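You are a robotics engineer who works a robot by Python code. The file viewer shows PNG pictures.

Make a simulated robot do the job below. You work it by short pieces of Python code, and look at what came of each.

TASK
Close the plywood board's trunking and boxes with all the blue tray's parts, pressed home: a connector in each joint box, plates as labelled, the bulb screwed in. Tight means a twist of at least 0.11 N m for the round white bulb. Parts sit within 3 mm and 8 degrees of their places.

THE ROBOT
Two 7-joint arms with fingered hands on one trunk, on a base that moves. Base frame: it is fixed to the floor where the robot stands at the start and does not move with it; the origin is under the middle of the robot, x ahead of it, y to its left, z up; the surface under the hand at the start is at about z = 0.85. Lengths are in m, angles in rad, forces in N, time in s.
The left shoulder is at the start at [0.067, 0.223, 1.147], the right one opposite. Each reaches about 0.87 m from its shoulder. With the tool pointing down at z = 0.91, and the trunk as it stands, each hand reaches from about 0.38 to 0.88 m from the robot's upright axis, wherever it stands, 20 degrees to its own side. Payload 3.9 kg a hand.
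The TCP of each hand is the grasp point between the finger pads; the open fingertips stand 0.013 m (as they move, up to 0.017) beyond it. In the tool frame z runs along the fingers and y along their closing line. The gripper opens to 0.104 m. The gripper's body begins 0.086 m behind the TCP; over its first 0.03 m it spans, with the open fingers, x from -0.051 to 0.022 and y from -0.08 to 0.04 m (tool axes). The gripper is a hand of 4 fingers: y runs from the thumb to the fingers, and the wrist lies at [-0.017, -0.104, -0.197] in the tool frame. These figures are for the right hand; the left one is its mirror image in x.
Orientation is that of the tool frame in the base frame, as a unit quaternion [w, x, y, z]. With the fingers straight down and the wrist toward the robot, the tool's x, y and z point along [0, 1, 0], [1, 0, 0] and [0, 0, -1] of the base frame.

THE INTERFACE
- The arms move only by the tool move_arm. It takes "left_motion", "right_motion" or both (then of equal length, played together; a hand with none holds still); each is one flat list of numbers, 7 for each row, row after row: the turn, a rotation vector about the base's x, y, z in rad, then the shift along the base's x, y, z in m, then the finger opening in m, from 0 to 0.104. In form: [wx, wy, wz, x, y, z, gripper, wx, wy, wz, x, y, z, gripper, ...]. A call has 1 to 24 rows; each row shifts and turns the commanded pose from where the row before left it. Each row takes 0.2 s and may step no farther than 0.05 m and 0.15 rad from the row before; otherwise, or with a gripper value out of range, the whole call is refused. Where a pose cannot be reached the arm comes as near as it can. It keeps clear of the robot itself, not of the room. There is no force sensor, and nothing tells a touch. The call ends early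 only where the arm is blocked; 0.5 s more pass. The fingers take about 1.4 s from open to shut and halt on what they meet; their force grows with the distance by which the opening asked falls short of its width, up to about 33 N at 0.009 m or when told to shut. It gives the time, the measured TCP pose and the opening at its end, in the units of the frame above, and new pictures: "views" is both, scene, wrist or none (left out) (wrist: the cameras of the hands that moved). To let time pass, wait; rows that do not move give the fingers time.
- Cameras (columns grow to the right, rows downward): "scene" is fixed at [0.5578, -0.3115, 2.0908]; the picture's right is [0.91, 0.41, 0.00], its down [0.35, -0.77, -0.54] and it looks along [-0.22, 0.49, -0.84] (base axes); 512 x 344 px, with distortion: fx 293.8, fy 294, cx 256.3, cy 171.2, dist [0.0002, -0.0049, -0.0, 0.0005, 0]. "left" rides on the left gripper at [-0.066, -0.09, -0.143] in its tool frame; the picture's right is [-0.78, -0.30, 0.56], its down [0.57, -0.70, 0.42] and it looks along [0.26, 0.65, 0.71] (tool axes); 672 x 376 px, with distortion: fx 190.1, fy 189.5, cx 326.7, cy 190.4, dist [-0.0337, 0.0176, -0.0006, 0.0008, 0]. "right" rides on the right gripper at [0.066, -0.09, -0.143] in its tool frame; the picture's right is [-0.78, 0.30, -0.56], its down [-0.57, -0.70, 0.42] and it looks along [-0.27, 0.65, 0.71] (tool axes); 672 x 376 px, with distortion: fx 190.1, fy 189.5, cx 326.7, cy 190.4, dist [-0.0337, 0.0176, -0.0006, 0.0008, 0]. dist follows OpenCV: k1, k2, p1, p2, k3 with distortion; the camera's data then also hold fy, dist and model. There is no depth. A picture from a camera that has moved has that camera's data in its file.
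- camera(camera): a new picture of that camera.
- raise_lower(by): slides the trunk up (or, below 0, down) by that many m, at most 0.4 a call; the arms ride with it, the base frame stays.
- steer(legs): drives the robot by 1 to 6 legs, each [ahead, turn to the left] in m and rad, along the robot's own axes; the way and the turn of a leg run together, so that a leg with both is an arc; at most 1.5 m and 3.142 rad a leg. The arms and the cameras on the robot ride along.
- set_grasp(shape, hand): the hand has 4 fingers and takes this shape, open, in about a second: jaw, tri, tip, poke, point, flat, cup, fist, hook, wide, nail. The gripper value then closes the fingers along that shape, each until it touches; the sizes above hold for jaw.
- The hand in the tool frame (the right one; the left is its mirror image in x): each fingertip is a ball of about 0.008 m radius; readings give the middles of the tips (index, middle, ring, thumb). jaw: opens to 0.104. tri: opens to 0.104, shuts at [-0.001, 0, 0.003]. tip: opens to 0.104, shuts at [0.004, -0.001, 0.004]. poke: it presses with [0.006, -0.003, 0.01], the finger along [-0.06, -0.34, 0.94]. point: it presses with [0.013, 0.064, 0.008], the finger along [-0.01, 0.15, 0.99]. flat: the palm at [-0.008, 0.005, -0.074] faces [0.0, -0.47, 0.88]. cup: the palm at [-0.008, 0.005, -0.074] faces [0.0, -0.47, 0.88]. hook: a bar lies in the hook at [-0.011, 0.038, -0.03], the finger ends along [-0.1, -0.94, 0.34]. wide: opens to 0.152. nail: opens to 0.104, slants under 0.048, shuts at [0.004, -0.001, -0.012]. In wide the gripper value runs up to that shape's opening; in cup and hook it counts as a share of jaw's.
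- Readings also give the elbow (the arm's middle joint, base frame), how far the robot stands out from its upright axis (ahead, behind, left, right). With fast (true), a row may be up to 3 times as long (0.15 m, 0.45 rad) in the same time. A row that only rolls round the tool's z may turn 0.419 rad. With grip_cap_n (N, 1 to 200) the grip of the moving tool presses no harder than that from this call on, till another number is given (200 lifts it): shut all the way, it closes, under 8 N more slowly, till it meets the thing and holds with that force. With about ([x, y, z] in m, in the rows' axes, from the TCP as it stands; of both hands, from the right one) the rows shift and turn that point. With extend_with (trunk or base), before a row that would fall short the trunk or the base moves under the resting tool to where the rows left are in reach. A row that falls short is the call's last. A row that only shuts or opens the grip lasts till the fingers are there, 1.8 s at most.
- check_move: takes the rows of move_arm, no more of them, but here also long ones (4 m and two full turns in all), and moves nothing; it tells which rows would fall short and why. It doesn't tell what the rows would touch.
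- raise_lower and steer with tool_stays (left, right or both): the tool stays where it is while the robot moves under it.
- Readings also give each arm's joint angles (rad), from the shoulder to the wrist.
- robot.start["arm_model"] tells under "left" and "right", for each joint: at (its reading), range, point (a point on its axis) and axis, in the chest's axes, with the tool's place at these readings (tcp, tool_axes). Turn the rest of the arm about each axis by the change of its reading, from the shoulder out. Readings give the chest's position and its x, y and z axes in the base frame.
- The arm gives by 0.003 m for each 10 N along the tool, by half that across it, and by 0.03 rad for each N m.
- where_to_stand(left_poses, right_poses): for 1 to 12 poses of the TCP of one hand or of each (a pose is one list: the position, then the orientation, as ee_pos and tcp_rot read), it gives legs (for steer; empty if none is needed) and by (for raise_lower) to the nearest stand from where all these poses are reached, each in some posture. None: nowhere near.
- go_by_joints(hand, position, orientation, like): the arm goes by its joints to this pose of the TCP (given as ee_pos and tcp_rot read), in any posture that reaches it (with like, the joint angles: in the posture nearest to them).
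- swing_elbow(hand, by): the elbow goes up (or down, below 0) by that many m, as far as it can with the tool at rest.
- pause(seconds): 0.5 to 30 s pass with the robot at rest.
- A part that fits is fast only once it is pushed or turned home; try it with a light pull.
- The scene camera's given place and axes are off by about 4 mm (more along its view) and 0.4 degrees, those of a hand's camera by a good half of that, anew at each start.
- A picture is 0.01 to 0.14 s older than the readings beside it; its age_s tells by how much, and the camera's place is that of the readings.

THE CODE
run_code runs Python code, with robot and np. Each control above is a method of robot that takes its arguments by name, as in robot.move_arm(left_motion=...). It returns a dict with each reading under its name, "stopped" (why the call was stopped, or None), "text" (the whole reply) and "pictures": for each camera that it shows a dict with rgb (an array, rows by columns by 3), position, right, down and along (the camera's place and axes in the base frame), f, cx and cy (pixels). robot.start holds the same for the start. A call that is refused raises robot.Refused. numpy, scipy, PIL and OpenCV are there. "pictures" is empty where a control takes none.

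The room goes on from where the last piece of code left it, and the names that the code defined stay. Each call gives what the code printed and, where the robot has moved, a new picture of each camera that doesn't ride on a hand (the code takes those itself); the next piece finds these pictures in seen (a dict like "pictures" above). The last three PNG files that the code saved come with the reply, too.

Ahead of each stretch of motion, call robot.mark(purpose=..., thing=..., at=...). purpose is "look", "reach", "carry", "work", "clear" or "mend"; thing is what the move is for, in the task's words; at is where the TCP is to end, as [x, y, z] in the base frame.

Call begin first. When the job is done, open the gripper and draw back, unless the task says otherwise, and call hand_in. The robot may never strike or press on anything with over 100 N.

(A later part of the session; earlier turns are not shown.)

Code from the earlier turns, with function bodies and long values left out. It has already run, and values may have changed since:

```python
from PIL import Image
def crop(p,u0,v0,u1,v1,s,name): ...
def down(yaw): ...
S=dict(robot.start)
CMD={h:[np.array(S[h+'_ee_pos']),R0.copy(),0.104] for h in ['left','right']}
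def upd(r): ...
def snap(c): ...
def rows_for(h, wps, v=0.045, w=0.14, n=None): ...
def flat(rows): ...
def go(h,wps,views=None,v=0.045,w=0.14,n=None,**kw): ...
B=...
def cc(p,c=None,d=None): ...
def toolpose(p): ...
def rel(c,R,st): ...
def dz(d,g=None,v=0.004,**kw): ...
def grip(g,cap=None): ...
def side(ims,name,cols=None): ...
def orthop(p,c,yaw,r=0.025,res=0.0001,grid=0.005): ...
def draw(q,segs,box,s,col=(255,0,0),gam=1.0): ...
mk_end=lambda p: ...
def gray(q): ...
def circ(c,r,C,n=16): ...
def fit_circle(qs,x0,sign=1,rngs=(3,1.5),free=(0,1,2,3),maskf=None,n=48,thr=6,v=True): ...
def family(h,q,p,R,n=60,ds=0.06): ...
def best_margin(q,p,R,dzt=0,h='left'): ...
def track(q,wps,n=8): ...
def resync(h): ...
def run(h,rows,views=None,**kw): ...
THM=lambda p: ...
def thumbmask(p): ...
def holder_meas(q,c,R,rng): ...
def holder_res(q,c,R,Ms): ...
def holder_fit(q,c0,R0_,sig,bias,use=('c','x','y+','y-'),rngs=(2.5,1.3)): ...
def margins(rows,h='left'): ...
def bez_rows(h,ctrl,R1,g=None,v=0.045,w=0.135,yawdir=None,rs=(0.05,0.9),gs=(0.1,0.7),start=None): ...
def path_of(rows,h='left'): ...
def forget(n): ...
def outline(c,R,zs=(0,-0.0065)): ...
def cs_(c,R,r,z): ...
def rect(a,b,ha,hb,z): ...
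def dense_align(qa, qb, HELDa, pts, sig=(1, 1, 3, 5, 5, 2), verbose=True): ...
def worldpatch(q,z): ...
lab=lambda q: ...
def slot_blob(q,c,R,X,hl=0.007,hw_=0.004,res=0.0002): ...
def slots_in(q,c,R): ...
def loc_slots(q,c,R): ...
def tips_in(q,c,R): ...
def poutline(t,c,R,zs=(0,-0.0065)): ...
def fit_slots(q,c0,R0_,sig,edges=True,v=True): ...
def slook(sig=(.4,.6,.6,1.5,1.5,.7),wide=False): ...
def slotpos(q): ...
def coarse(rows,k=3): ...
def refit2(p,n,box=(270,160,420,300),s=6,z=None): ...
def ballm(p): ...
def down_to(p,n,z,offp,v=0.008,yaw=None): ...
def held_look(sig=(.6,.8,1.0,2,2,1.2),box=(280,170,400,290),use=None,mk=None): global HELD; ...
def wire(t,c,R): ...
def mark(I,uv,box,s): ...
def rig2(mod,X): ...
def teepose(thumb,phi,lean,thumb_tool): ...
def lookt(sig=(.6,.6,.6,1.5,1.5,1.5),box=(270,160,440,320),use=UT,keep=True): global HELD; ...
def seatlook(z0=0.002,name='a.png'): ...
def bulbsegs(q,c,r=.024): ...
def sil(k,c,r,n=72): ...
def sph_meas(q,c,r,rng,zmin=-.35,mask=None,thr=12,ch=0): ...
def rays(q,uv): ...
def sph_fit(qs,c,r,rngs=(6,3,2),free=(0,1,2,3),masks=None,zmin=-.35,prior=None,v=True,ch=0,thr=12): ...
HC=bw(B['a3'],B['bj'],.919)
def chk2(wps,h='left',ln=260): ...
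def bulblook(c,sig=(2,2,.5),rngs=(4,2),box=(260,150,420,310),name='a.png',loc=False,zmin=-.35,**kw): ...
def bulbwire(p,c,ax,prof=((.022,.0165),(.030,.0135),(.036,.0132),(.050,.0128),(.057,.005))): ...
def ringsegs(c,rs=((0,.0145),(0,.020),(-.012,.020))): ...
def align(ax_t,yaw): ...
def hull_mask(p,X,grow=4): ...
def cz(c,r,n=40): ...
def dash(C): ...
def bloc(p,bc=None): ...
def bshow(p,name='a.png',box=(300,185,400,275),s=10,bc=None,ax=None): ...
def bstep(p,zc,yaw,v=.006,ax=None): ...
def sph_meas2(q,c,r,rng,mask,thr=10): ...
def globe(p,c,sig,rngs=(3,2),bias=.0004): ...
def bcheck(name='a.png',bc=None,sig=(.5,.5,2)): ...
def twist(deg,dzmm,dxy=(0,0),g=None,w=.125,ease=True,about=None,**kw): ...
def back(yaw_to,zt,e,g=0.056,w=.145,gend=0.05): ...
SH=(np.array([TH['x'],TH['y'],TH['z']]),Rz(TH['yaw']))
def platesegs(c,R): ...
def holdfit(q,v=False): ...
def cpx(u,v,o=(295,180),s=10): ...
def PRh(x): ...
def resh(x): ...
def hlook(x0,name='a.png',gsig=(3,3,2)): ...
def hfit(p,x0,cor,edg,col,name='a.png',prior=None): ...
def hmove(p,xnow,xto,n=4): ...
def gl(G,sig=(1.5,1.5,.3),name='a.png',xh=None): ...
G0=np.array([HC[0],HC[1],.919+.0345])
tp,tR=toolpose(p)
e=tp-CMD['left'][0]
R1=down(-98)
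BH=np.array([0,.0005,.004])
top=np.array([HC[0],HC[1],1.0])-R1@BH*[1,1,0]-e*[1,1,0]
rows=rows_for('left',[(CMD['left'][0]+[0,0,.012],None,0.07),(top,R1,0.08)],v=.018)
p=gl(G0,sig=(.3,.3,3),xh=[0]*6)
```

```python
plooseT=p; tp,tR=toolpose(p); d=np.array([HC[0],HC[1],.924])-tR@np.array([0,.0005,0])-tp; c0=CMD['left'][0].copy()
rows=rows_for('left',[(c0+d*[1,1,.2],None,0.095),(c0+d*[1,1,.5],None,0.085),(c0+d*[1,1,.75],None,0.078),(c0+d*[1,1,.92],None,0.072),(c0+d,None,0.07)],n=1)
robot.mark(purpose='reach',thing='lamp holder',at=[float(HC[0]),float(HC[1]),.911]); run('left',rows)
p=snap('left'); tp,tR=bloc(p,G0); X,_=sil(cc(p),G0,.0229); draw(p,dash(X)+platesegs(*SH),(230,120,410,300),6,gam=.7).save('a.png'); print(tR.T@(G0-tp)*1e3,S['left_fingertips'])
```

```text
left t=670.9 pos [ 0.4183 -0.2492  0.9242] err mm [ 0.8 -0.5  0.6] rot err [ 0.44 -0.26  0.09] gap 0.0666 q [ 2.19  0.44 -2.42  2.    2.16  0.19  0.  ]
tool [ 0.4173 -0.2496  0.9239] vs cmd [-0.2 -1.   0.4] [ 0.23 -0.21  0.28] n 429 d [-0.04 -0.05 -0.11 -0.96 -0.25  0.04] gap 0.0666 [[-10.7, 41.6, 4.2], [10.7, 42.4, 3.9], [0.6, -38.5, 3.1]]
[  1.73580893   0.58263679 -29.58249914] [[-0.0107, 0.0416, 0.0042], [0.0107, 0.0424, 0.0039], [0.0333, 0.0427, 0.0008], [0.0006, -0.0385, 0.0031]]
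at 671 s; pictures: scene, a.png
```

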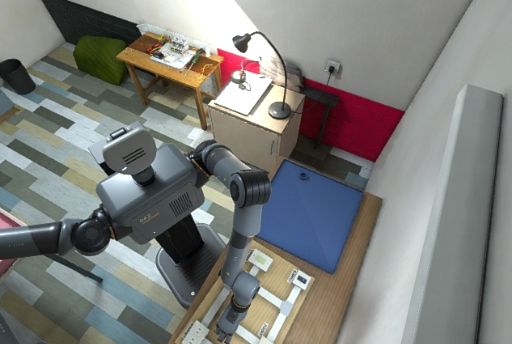

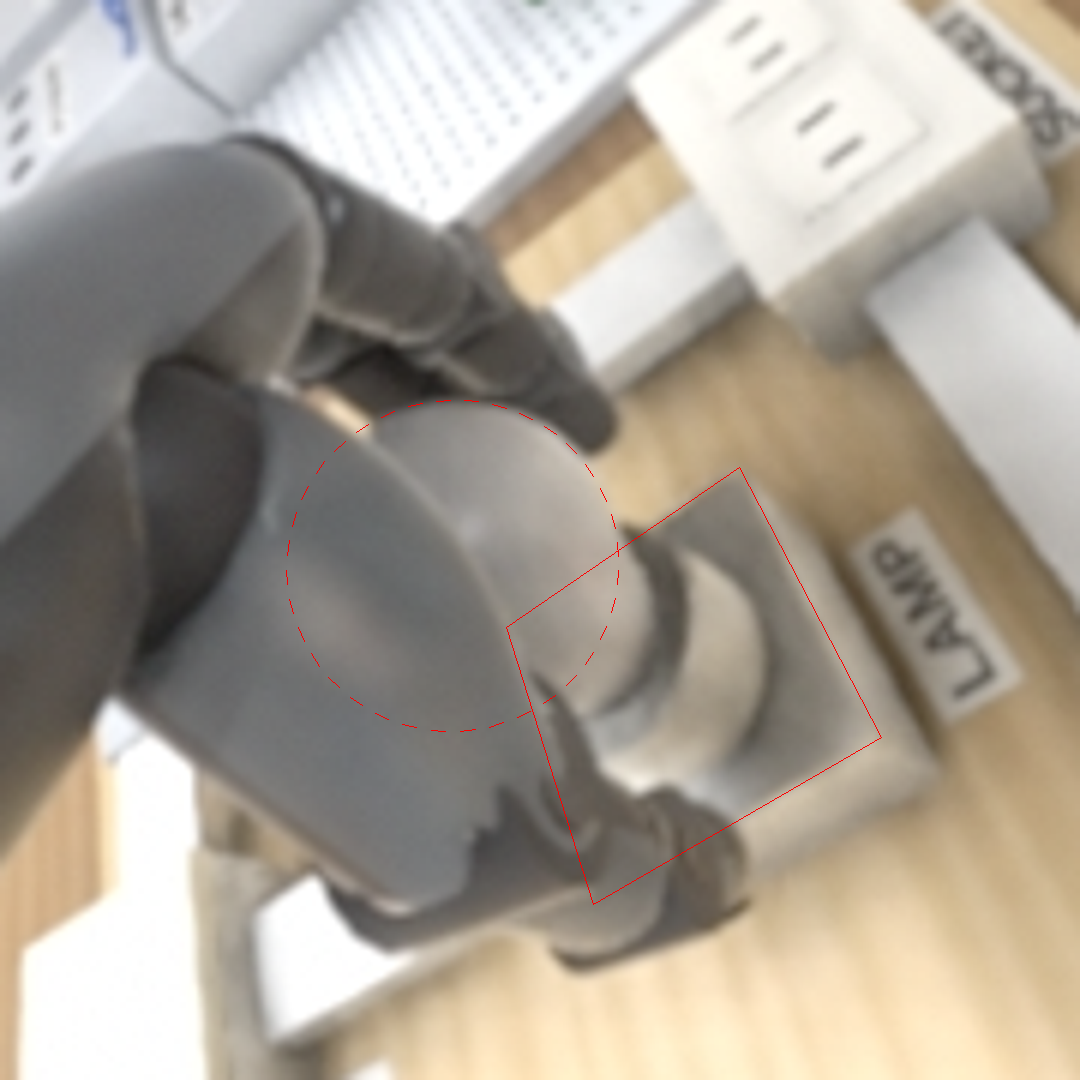

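```python
d=np.array([HC[0],HC[1],.9125])-tR@np.array([0,.0003,0])-tp
go('left',[(CMD['left'][0]+d*[1,1,.6],None,0.056),(CMD['left'][0]+d,None,0.046)],n=2)
def clook(name='a.png'):
    p=snap('left'); tp,tR=bloc(p,G0); X,_=sil(cc(p),G0,.0229); draw(p,dash(X)+platesegs(*SH)+dash(cz((HC[0],HC[1],.919),.0195))+dash(cz((HC[0],HC[1],.8932),.0195)),(260,150,400,280),8,gam=.7).save(name); print('axis in hand',(tR.T@(np.array([HC[0],HC[1],.9035])-tp)*1e3).round(1),np.round(p['tips'][2]*1e3,1)); return p
p=clook()
```

```text
left t=672.2 pos [ 0.4204 -0.2505  0.9127] err mm [ 1.4 -1.2  0.6] rot err [ 0.44 -0.26  0.09] gap 0.0483 q [ 2.17  0.42 -2.43  1.97  2.17  0.21 -0.  ]
tool [ 0.4189 -0.2505  0.9124] vs cmd [-0.1 -1.2  0.3] [ 0.31 -0.16  0.27] n 426 d [-0.01 -0.05 -0.05 -1.   -0.41  1.02] gap 0.0483 [[-9.6, 32.5, 4.0], [10.4, 30.5, 3.8], [-0.7, -32.0, 2.8]]
axis in hand [-0.1  0.1  8.9] [32.3 31.8  0.3]
at 672 s; pictures: scene, a.png
```

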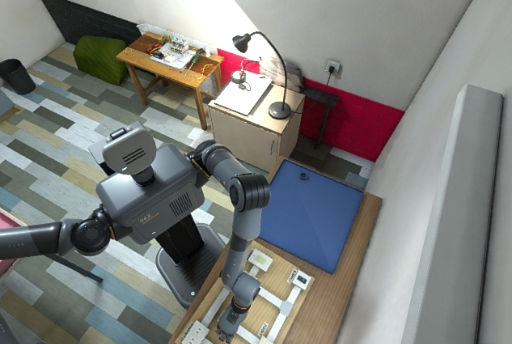

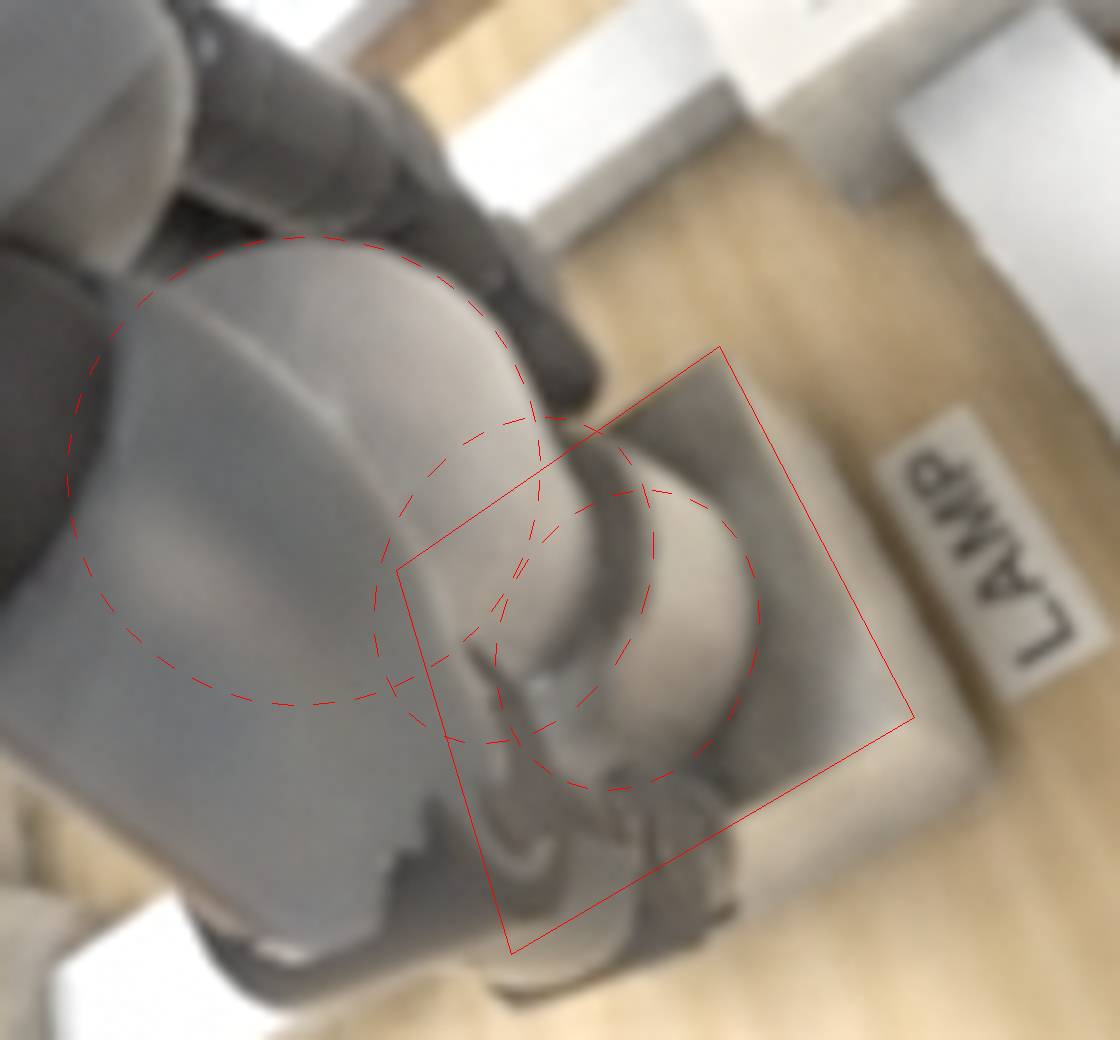

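```python
robot.mark(purpose='work',thing='lamp holder',at=[float(x) for x in CMD['left'][0]+[0,0,-.002]])
grip(0.023,22); p=clook('b.png'); pA=p
dz(-6,v=.003); p=clook('c.png'); pB=p
dz(-5.5,v=.003); p=clook(); pC=p
```

```text
left t=673.5 pos [ 0.4203 -0.2505  0.9128] err mm [ 1.3 -1.2  0.7] rot err [ 0.44 -0.26  0.09] gap 0.0332 q [ 2.17  0.42 -2.43  1.97  2.17  0.21 -0.  ]
tool [ 0.4189 -0.2513  0.9121] vs cmd [-0.2 -2.  -0. ] [ 0.3  -0.18  0.32] n 409 d [-0.06 -0.08 -0.07 -1.1  -0.91  1.87] gap 0.0332 [[-9.3, 23.0, 4.1], [12.0, 22.2, 3.8], [0.4, -26.0, 2.6]]
axis in hand [-0.2 -0.7  8.6] [31.8 19.3 -0.3]
left t=674.4 pos [ 0.4192 -0.2499  0.9099] err mm [ 0.2 -0.6  3.8] rot err [ 0.1  -0.24  0.09] gap 0.0302 q [ 2.16  0.41 -2.43  1.97  2.17  0.22 -0.01]
tool [ 0.419  -0.2517  0.9105] vs cmd [-0.1 -2.4  4.4] [-0.06 -0.18  0.32] n 421 d [-0.07 -0.11 -0.09 -1.65  0.03  0.64] gap 0.0302 [[-7.7, 21.7, 4.3], [10.6, 22.4, 4.2], [1.5, -26.0, 2.6]]
axis in hand [-0.3 -1.1  7. ] [30.6 16.8 -0.9]
left t=675.1 pos [ 0.419  -0.2499  0.9097] err mm [-0.  -0.6  9.1] rot err [-0.25 -0.33  0.32] gap 0.0291 q [ 2.16  0.4  -2.44  1.96  2.18  0.23 -0.01]
tool [ 0.4189 -0.2509  0.9107] vs cmd [-0.2 -1.6 10.1] [-0.43 -0.34  0.42] n 419 d [-0.03 -0.03 -0.06 -0.39  0.38  0.72] gap 0.0291 [[-7.7, 21.7, 4.3], [10.6, 22.4, 4.2], [1.5, -26.0, 2.6]]
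axis in hand [-0.2 -0.4  7.2] [30.6 16.8 -0.9]
at 675 s; pictures: scene, b.png, c.png, a.png
```

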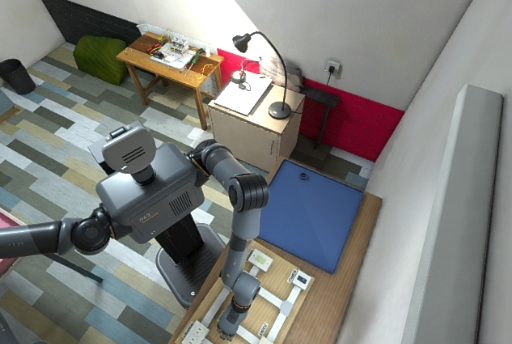

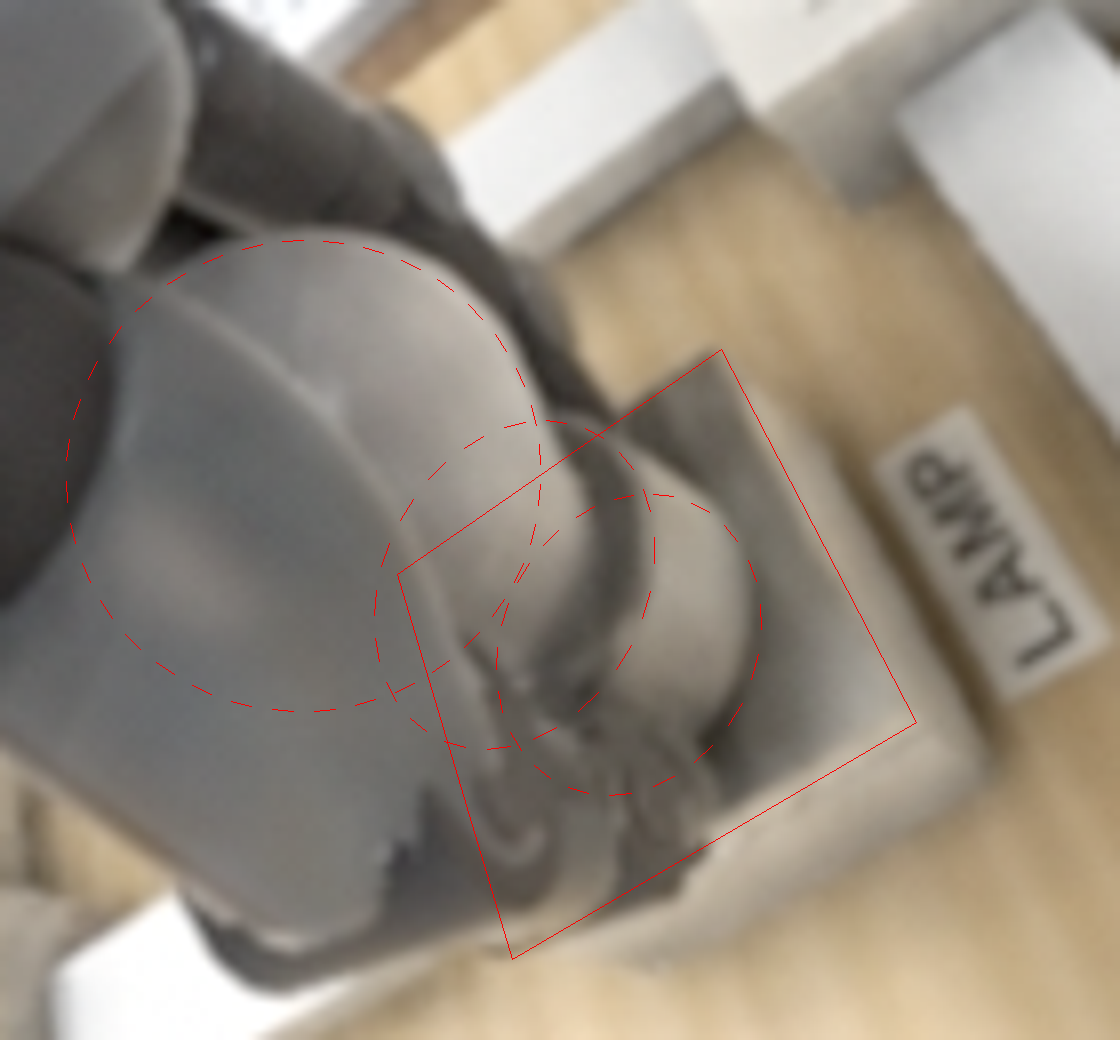

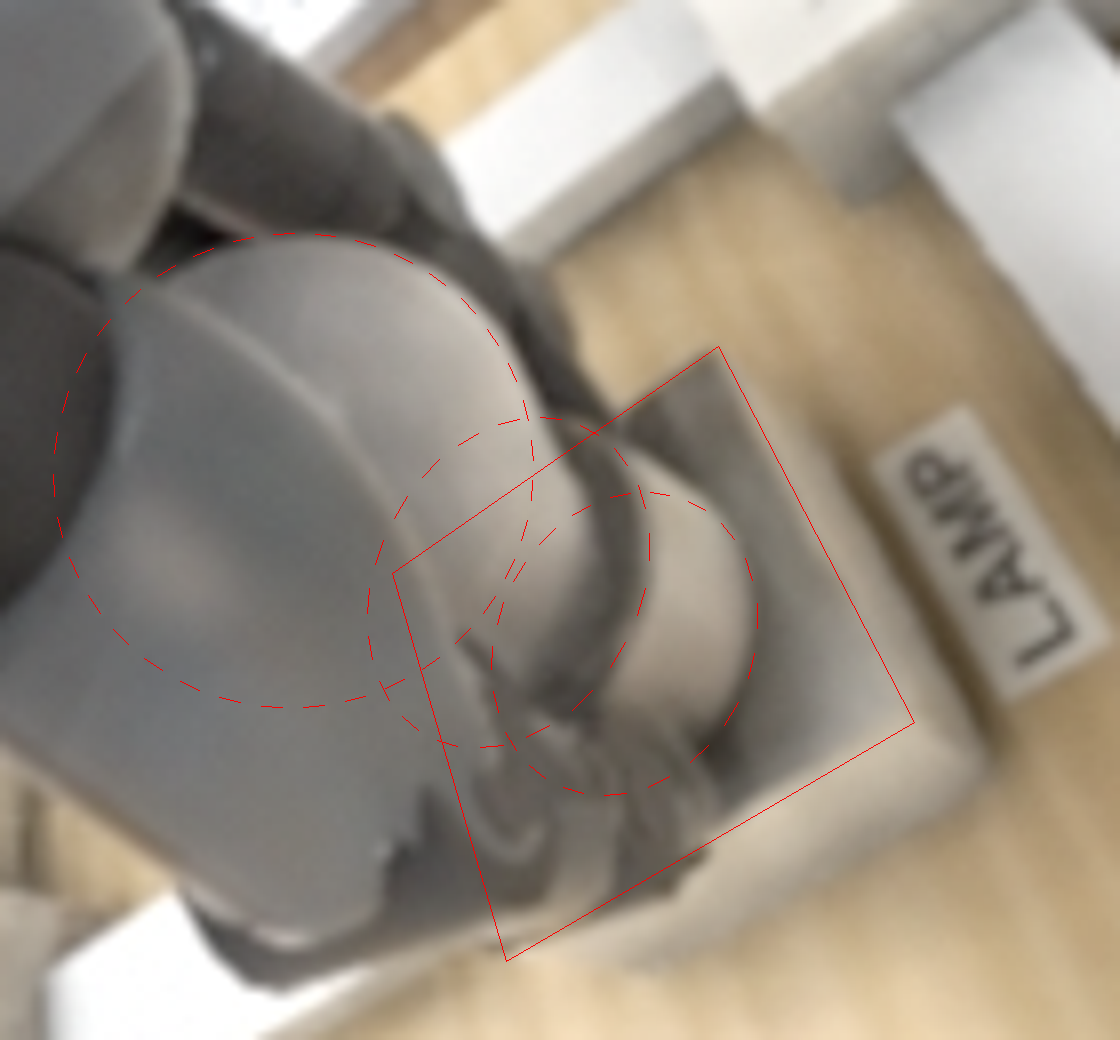

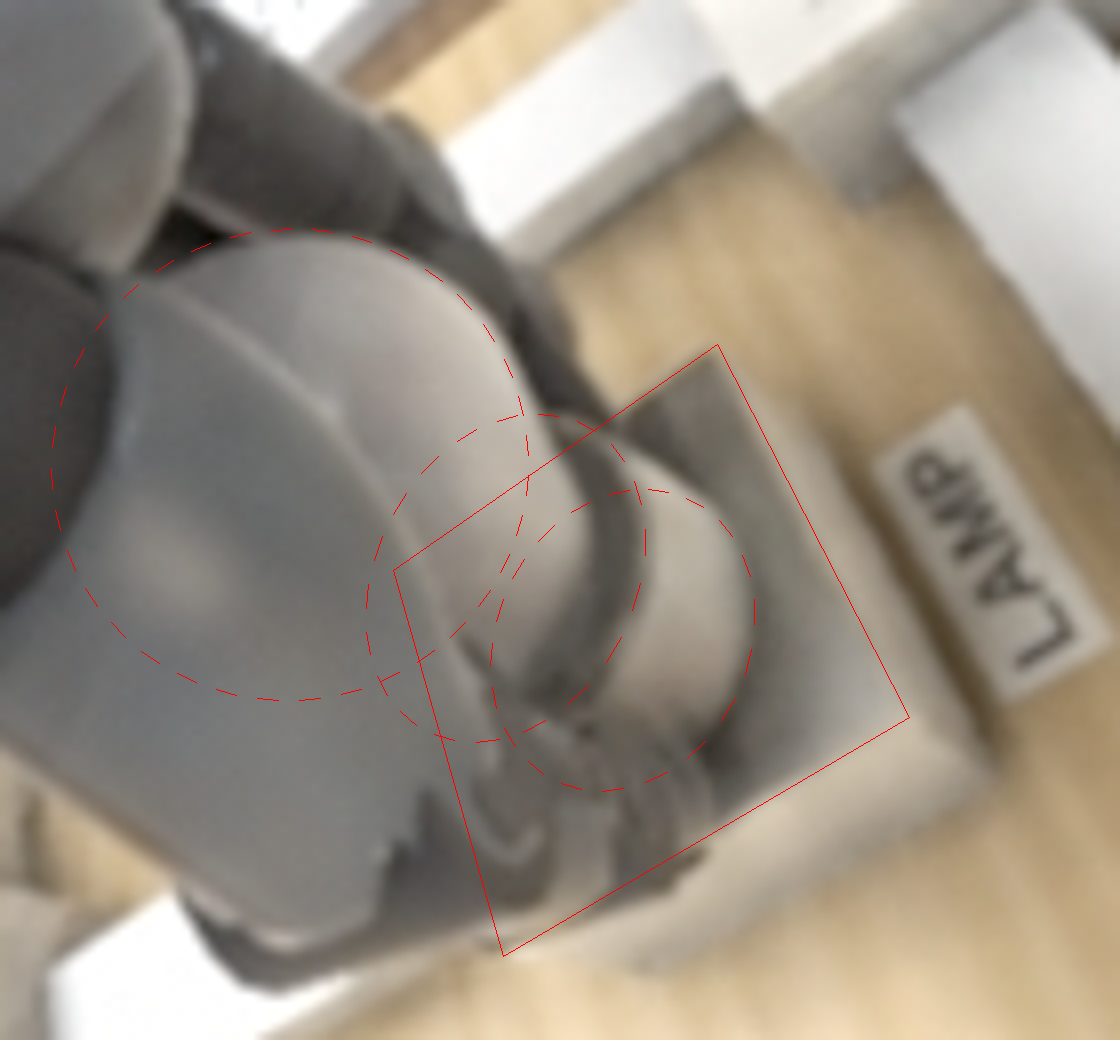

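```python
robot.mark(purpose='clear',thing='lamp holder',at=[float(HC[0]),float(HC[1]),1.0])
dz(8,v=.004); grip(0.072); p=clook('b.png'); pD=p
tpT,_=toolpose(plooseT); tp,tR=toolpose(p); c0=CMD['left'][0].copy(); d=tpT-tp
go('left',[(c0+[0,0,.012],None,0.078),(c0+[0,0,.04],None,0.085),(c0+d*[.5,.5,.8],None,0.09),(c0+d,None,0.092)],n=1)
p=gl(G0,sig=(.3,.3,3),xh=[0]*6,name='c.png')
side([orthop(q,SH[0],B['yaw'],r=.05,res=.00016) for q in (plooseT,p)],'a.png',2)
```

```text
left t=675.8 pos [ 0.4191 -0.2497  0.9101] err mm [ 0.1 -0.4  1.5] rot err [ 0.1  -0.24  0.2 ] gap 0.0287 q [ 2.17  0.41 -2.43  1.97  2.17  0.22 -0.01]
left t=677.5 pos [ 0.4191 -0.2499  0.9108] err mm [ 0.1 -0.6  2.2] rot err [ 0.45 -0.15  0.09] gap 0.0725 q [ 2.17  0.41 -2.43  1.97  2.17  0.22 -0.01]
tool [ 0.4185 -0.2501  0.9094] vs cmd [-0.5 -0.8  0.7] [ 0.21 -0.23  0.33] n 405 d [-0.01 -0.05 -0.06 -1.13 -0.4   0.92] gap 0.0725 [[-11.1, 43.0, 4.2], [10.9, 43.4, 4.1], [-0.5, -44.7, 3.3]]
axis in hand [0.4 0.5 5.9] [32.9 43.8  0. ]
left t=678.8 pos [ 0.4209 -0.25    1.0013] err mm [ 0.2 -0.9  1.6] rot err [ 0.45 -0.15  0.09] gap 0.0919 q [ 2.22  0.73 -2.25  2.08  2.02 -0.08  0.06]
tool [ 0.4211 -0.2513  1.0004] vs cmd [ 0.4 -2.2  0.7] [ 0.38 -0.31  0.29] n 480 d [-0.03 -0.06 -0.05 -1.39 -0.88  0.54] gap 0.0919 [[-12.3, 52.6, 4.2], [11.2, 54.2, 4.1], [0.7, -54.3, 3.0]]
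globe [-0.17  0.16 33.76] 61 0.41 in hand [-2.77 -0.15 47.62] tipdist [69.0, 70.2] toolz 81.39
at 679 s; pictures: scene, b.png, c.png, a.png
```

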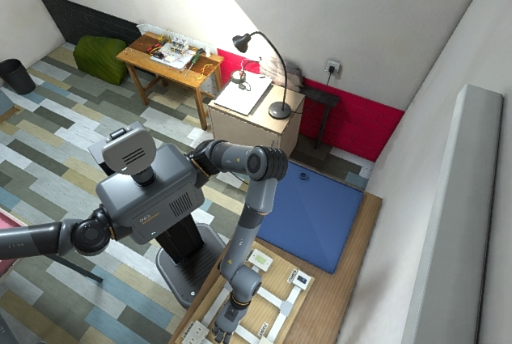

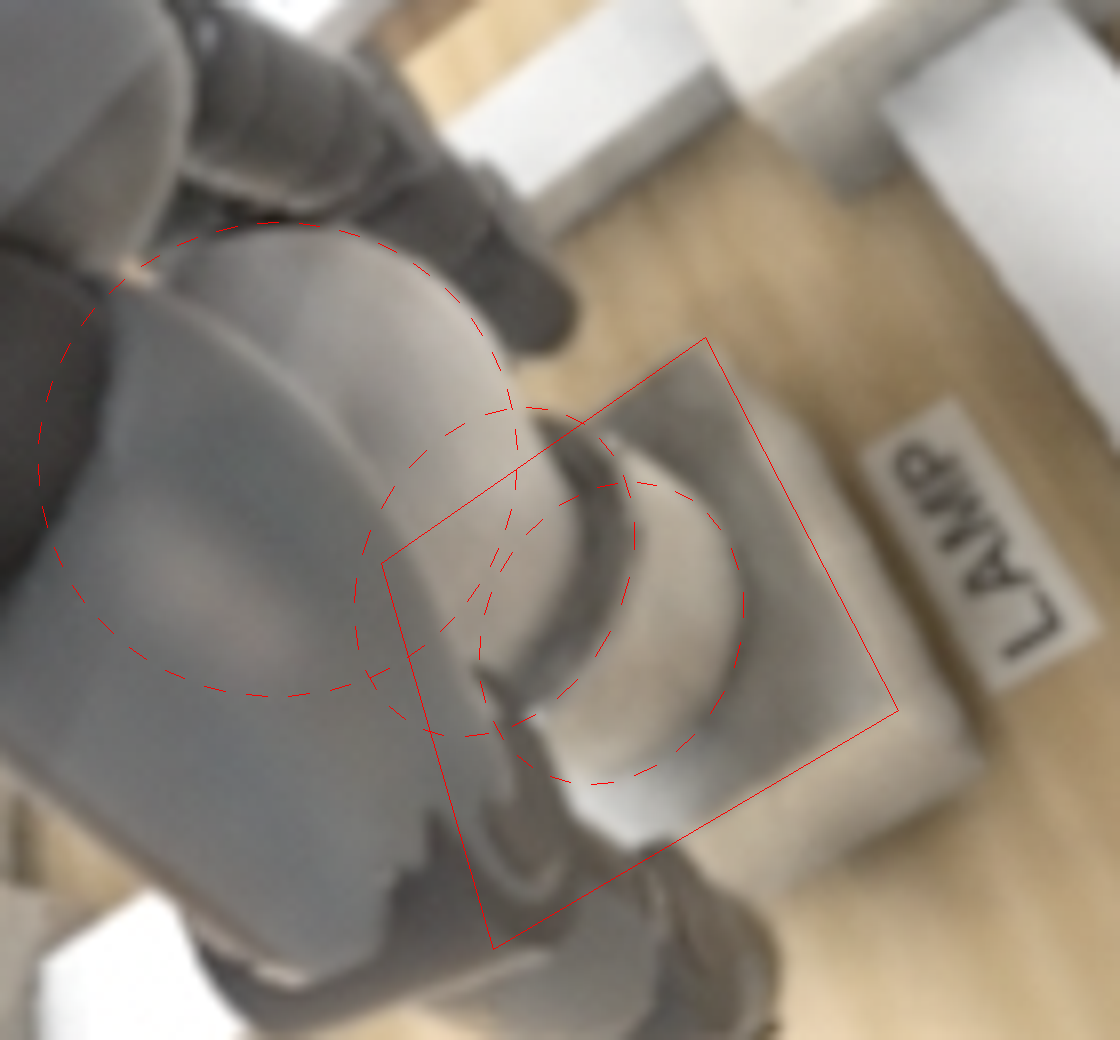

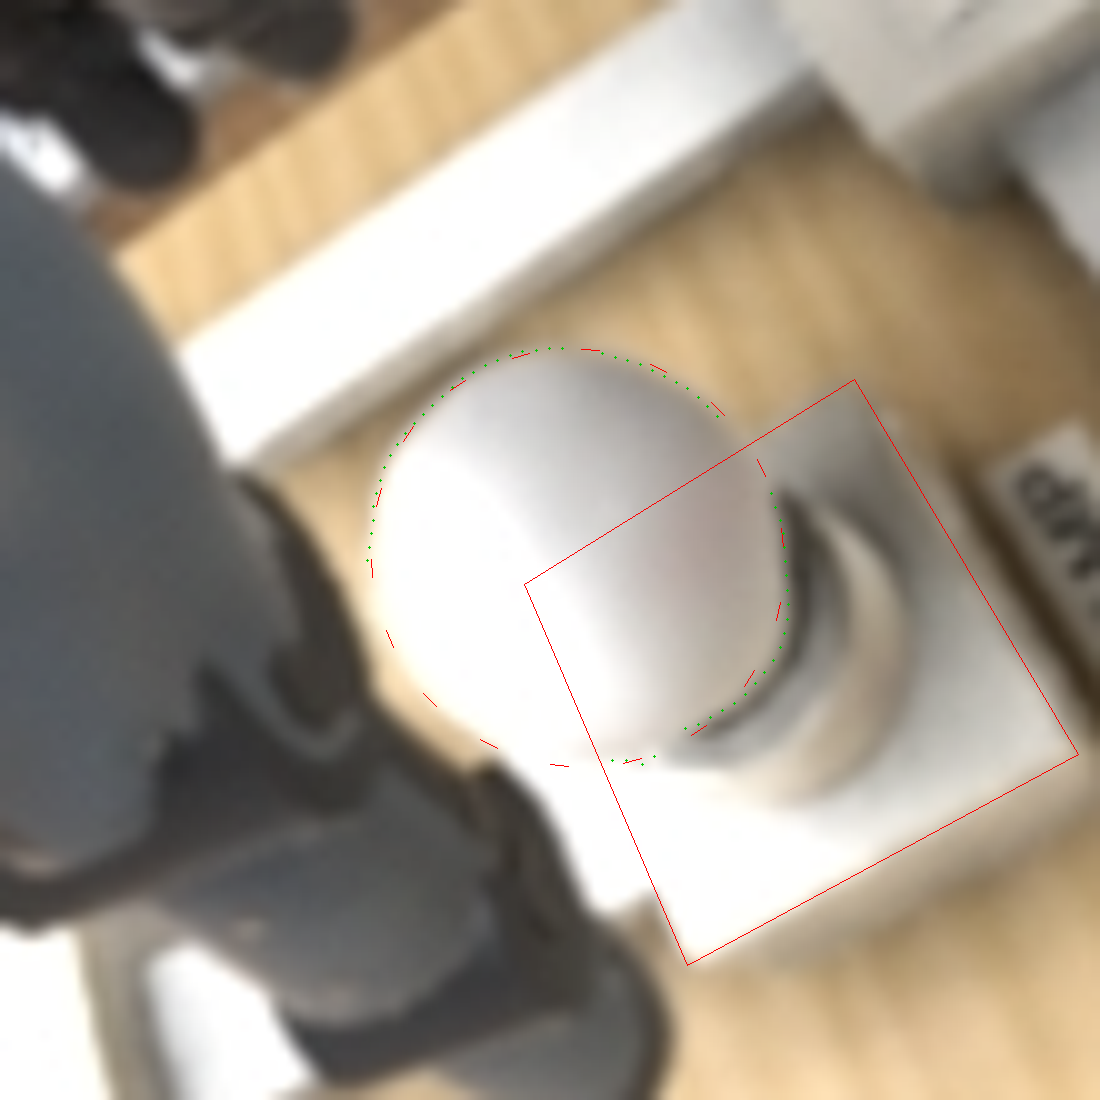

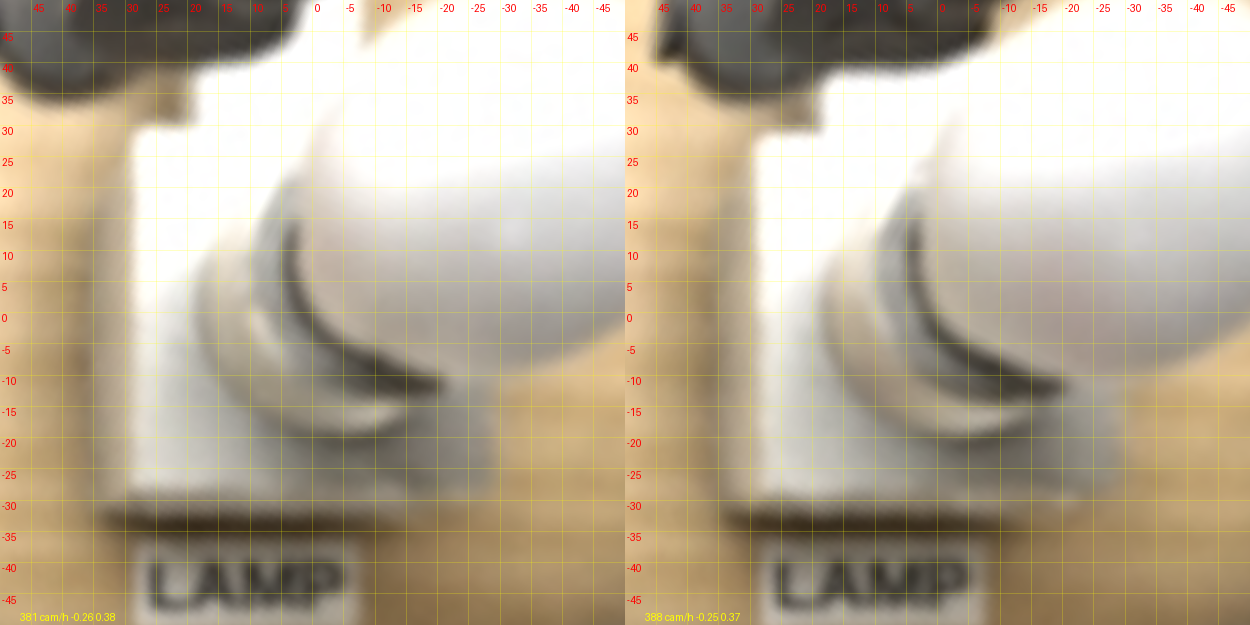

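```python
for q in (plooseT,p): print(q['id'],*rel(*holdfit(q),SH))
tp,tR=toolpose(p); G1_=np.array([HC[0],HC[1],.919+.0335]); d=G1_-tR@np.array([0,.0008,.0035])-tp; c0=CMD['left'][0].copy()
robot.mark(purpose='work',thing='lamp holder',at=[float(x) for x in c0+d])
go('left',[(c0+d*[.6,.6,.3],None,0.075),(c0+d*[1,1,.7],None,0.06),(c0+d*[1,1,.93],None,0.052),(c0+d,None,0.049)],n=1)
upd(robot.pause(seconds=0.5)); p=gl(G1_,sig=(.3,.3,3),xh=[0]*6,name='b.png')
grip(0.032,1.5); upd(robot.pause(seconds=0.6)); p=gl(G1_,sig=(.3,.3,3),xh=[0]*6,name='c.png')
```

```text
381 [ 0.46 -0.07  0.39] [ 0.49 -0.31 -0.09]
388 [ 0.49 -0.13  0.38] [ 0.32 -0.23  1.45]
left t=680.1 pos [ 0.4181 -0.2494  0.9553] err mm [-0.4 -1.8 -0. ] rot err [ 0.45 -0.15  0.09] gap 0.051 q [ 2.23  0.54 -2.38  2.04  2.07  0.12  0.08]
tool [ 0.4183 -0.2502  0.9552] vs cmd [-0.2 -2.6 -0.1] [ 0.22 -0.27  0.34] n 459 d [-0.04 -0.06 -0.07 -0.39 -2.18  1.16] gap 0.0489 [[-10.2, 32.5, 4.1], [10.1, 32.4, 4.3], [0.0, -33.1, 2.8]]
globe [-0.31 -0.04 33.23] 22 0.25 in hand [0.2  0.37 2.95] tipdist [33.8, 33.5] toolz 36.18
left t=681.7 pos [ 0.4182 -0.2491  0.9555] err mm [-0.3 -1.5  0.2] rot err [ 0.45 -0.15  0.09] gap 0.0393 q [ 2.23  0.54 -2.38  2.04  2.07  0.12  0.08]
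tool [ 0.4183 -0.2502  0.9552] vs cmd [-0.2 -2.6 -0.1] [ 0.21 -0.27  0.32] n 467 d [-0.03 -0.06 -0.07 -0.5  -2.16  1.18] gap 0.0396 [[-9.4, 28.7, 4.3], [11.4, 27.9, 3.9], [-0.4, -28.6, 2.8]]
globe [-2.20e-01 -3.00e-02  3.34e+01] 24 0.43 in hand [0.34 0.35 2.83] tipdist [30.0, 29.0] toolz 36.24
at 682 s; pictures: scene, b.png, c.png
```

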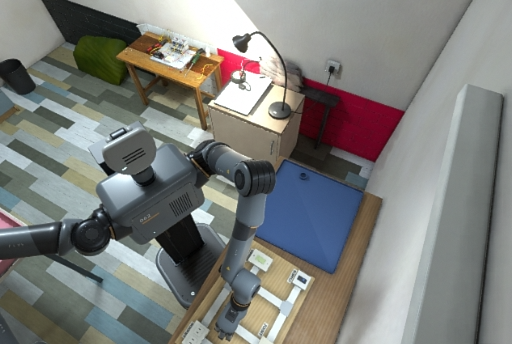

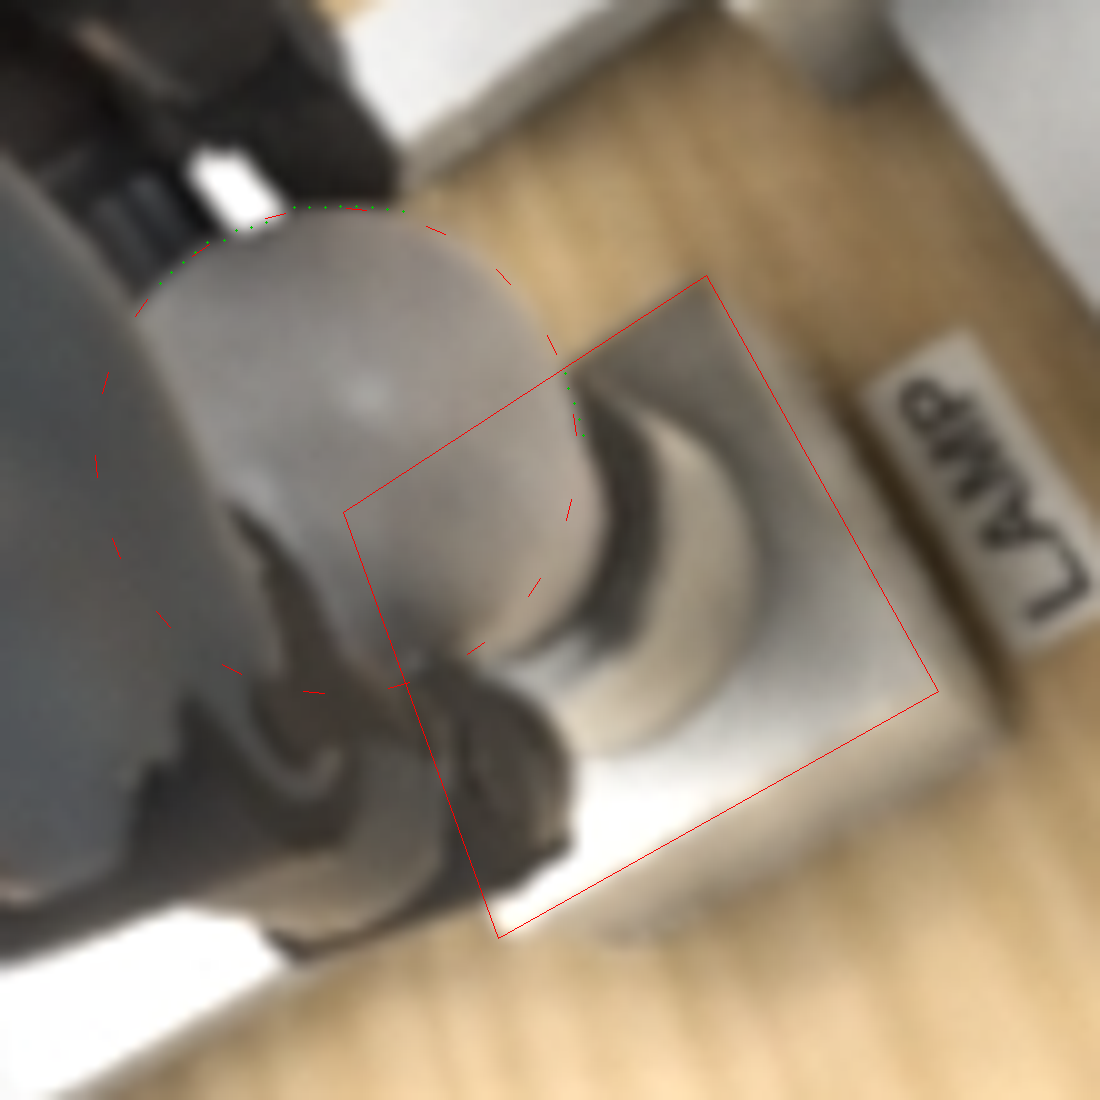

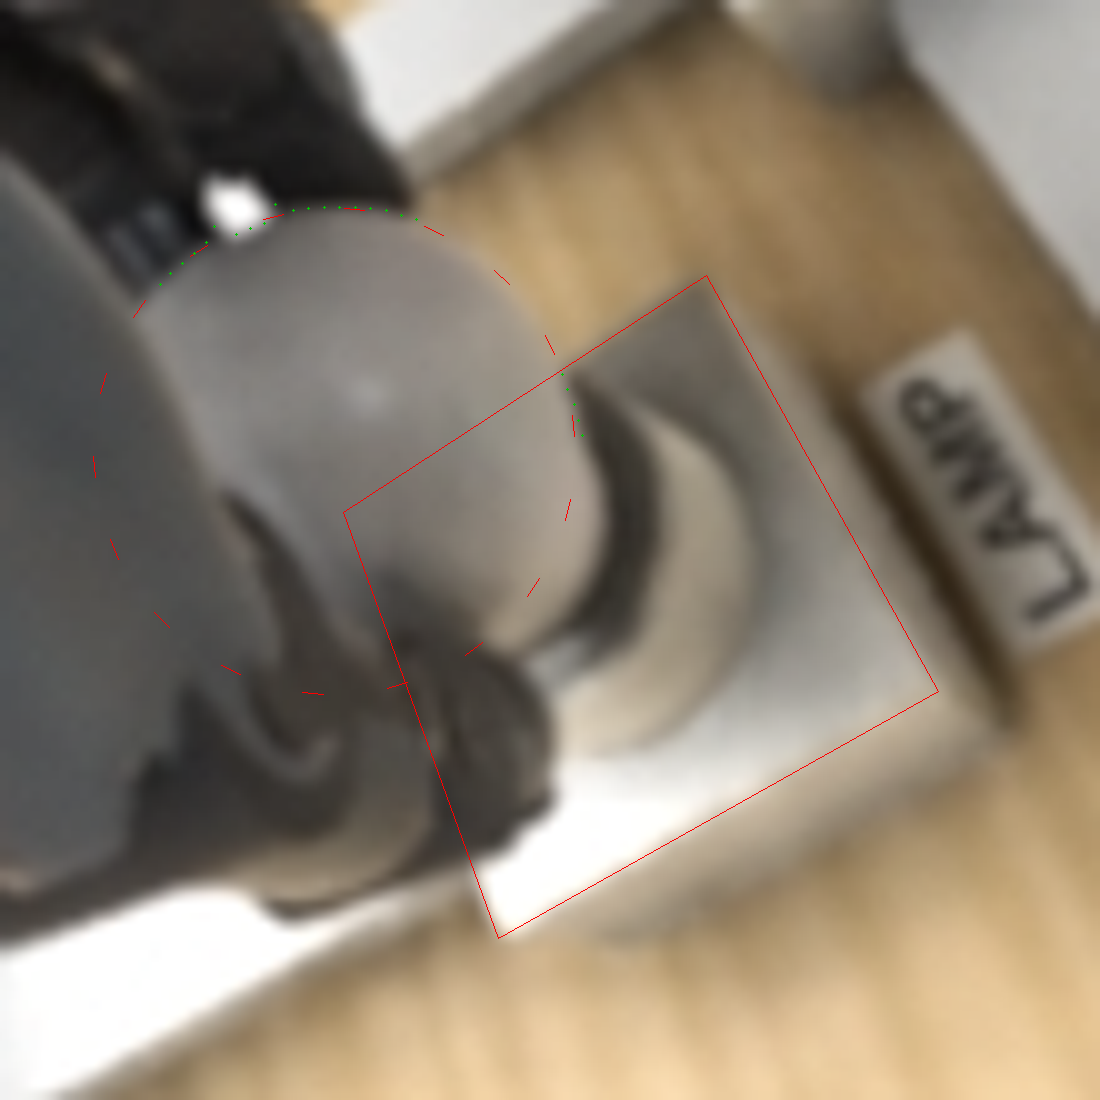

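```python
dz(5,v=.0017); p=gl(G1_,sig=(.3,.3,3),xh=[0]*6)
```

```text
left t=683.1 pos [ 0.4192 -0.2479  0.9603] err mm [ 0.7 -0.3 -0. ] rot err [ 0.45 -0.15  0.09] gap 0.0393 q [ 2.24  0.56 -2.38  2.05  2.06  0.11  0.08]
tool [ 0.4187 -0.2496  0.9599] vs cmd [ 0.1 -2.  -0.4] [ 0.25 -0.21  0.31] n 468 d [-0.05 -0.06 -0.08  0.32 -1.24  1.9 ] gap 0.0393 [[-9.4, 28.7, 4.3], [10.3, 28.4, 4.0], [-0.4, -28.6, 2.8]]
globe [-1.200e-01 -1.000e-02  3.355e+01] 24 0.32 in hand [0.14 1.   7.39] tipdist [29.5, 30.0] toolz 40.94
at 683 s; pictures: scene, a.png
```

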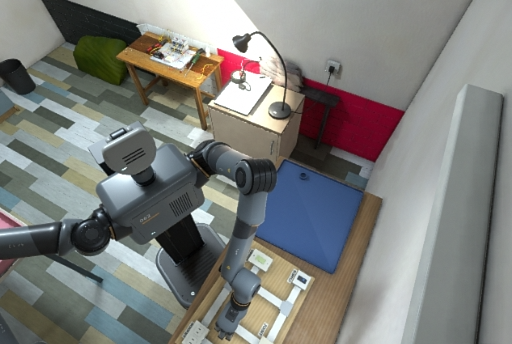

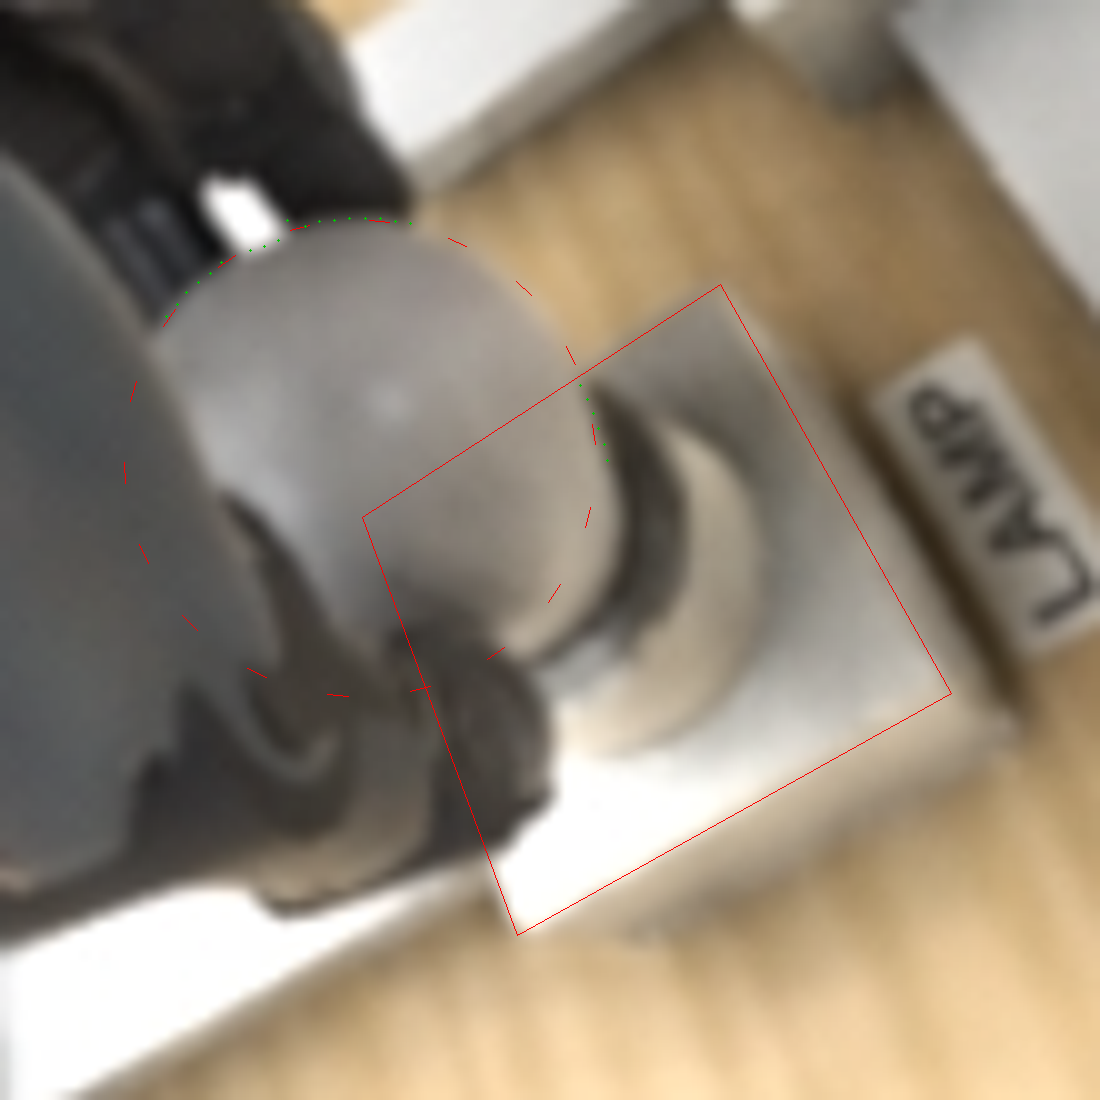

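```python
c0=CMD['left'][0].copy(); endp=np.array([0.47,-0.10,1.12])
robot.mark(purpose='clear',thing='bulb',at=[float(x) for x in endp])
grip(0.06,200)
rows=bez_rows('left',[c0+[0,0,.09],c0+[0.01,0.03,.15],endp],down(-75),g=0.09,gs=(0,.3),rs=(.3,1),v=.035); tx=robot.check_move(left_motion=flat(rows))['text']; print(len(rows),tx[:200])
if tx.startswith('every'):
    run('left',rows); p=snap('left'); Image.fromarray(np.asarray(p['rgb']).astype(np.uint8)).resize((1344,752),Image.BICUBIC).save('a.png')
    ps=snap('scene'); crop(ps,150,150,400,344,5,'b.png')
```

```text
left t=684.4 pos [ 0.4195 -0.2476  0.9603] err mm [ 1.  0. -0.] rot err [ 0.45 -0.15  0.09] gap 0.0614 q [ 2.23  0.56 -2.38  2.05  2.06  0.1   0.08]
10 every row is in reach
left fingertips at the last pose, as now bent (base frame): [[0.471, -0.14, 1.116], [0.491, -0.134, 1.116], [0.512, -0.127, 1.119], [0.461, -0.063, 1.118]]
left t=686.9 pos [ 0.4697 -0.0999  1.1197] err mm [-0.3  0.1 -0.3] rot err [0.3  0.39 0.06] gap 0.092 q [ 2.62  1.43 -2.51  2.42  1.85 -0.45  0.3 ]
at 687 s; pictures: scene, a.png, b.png
```

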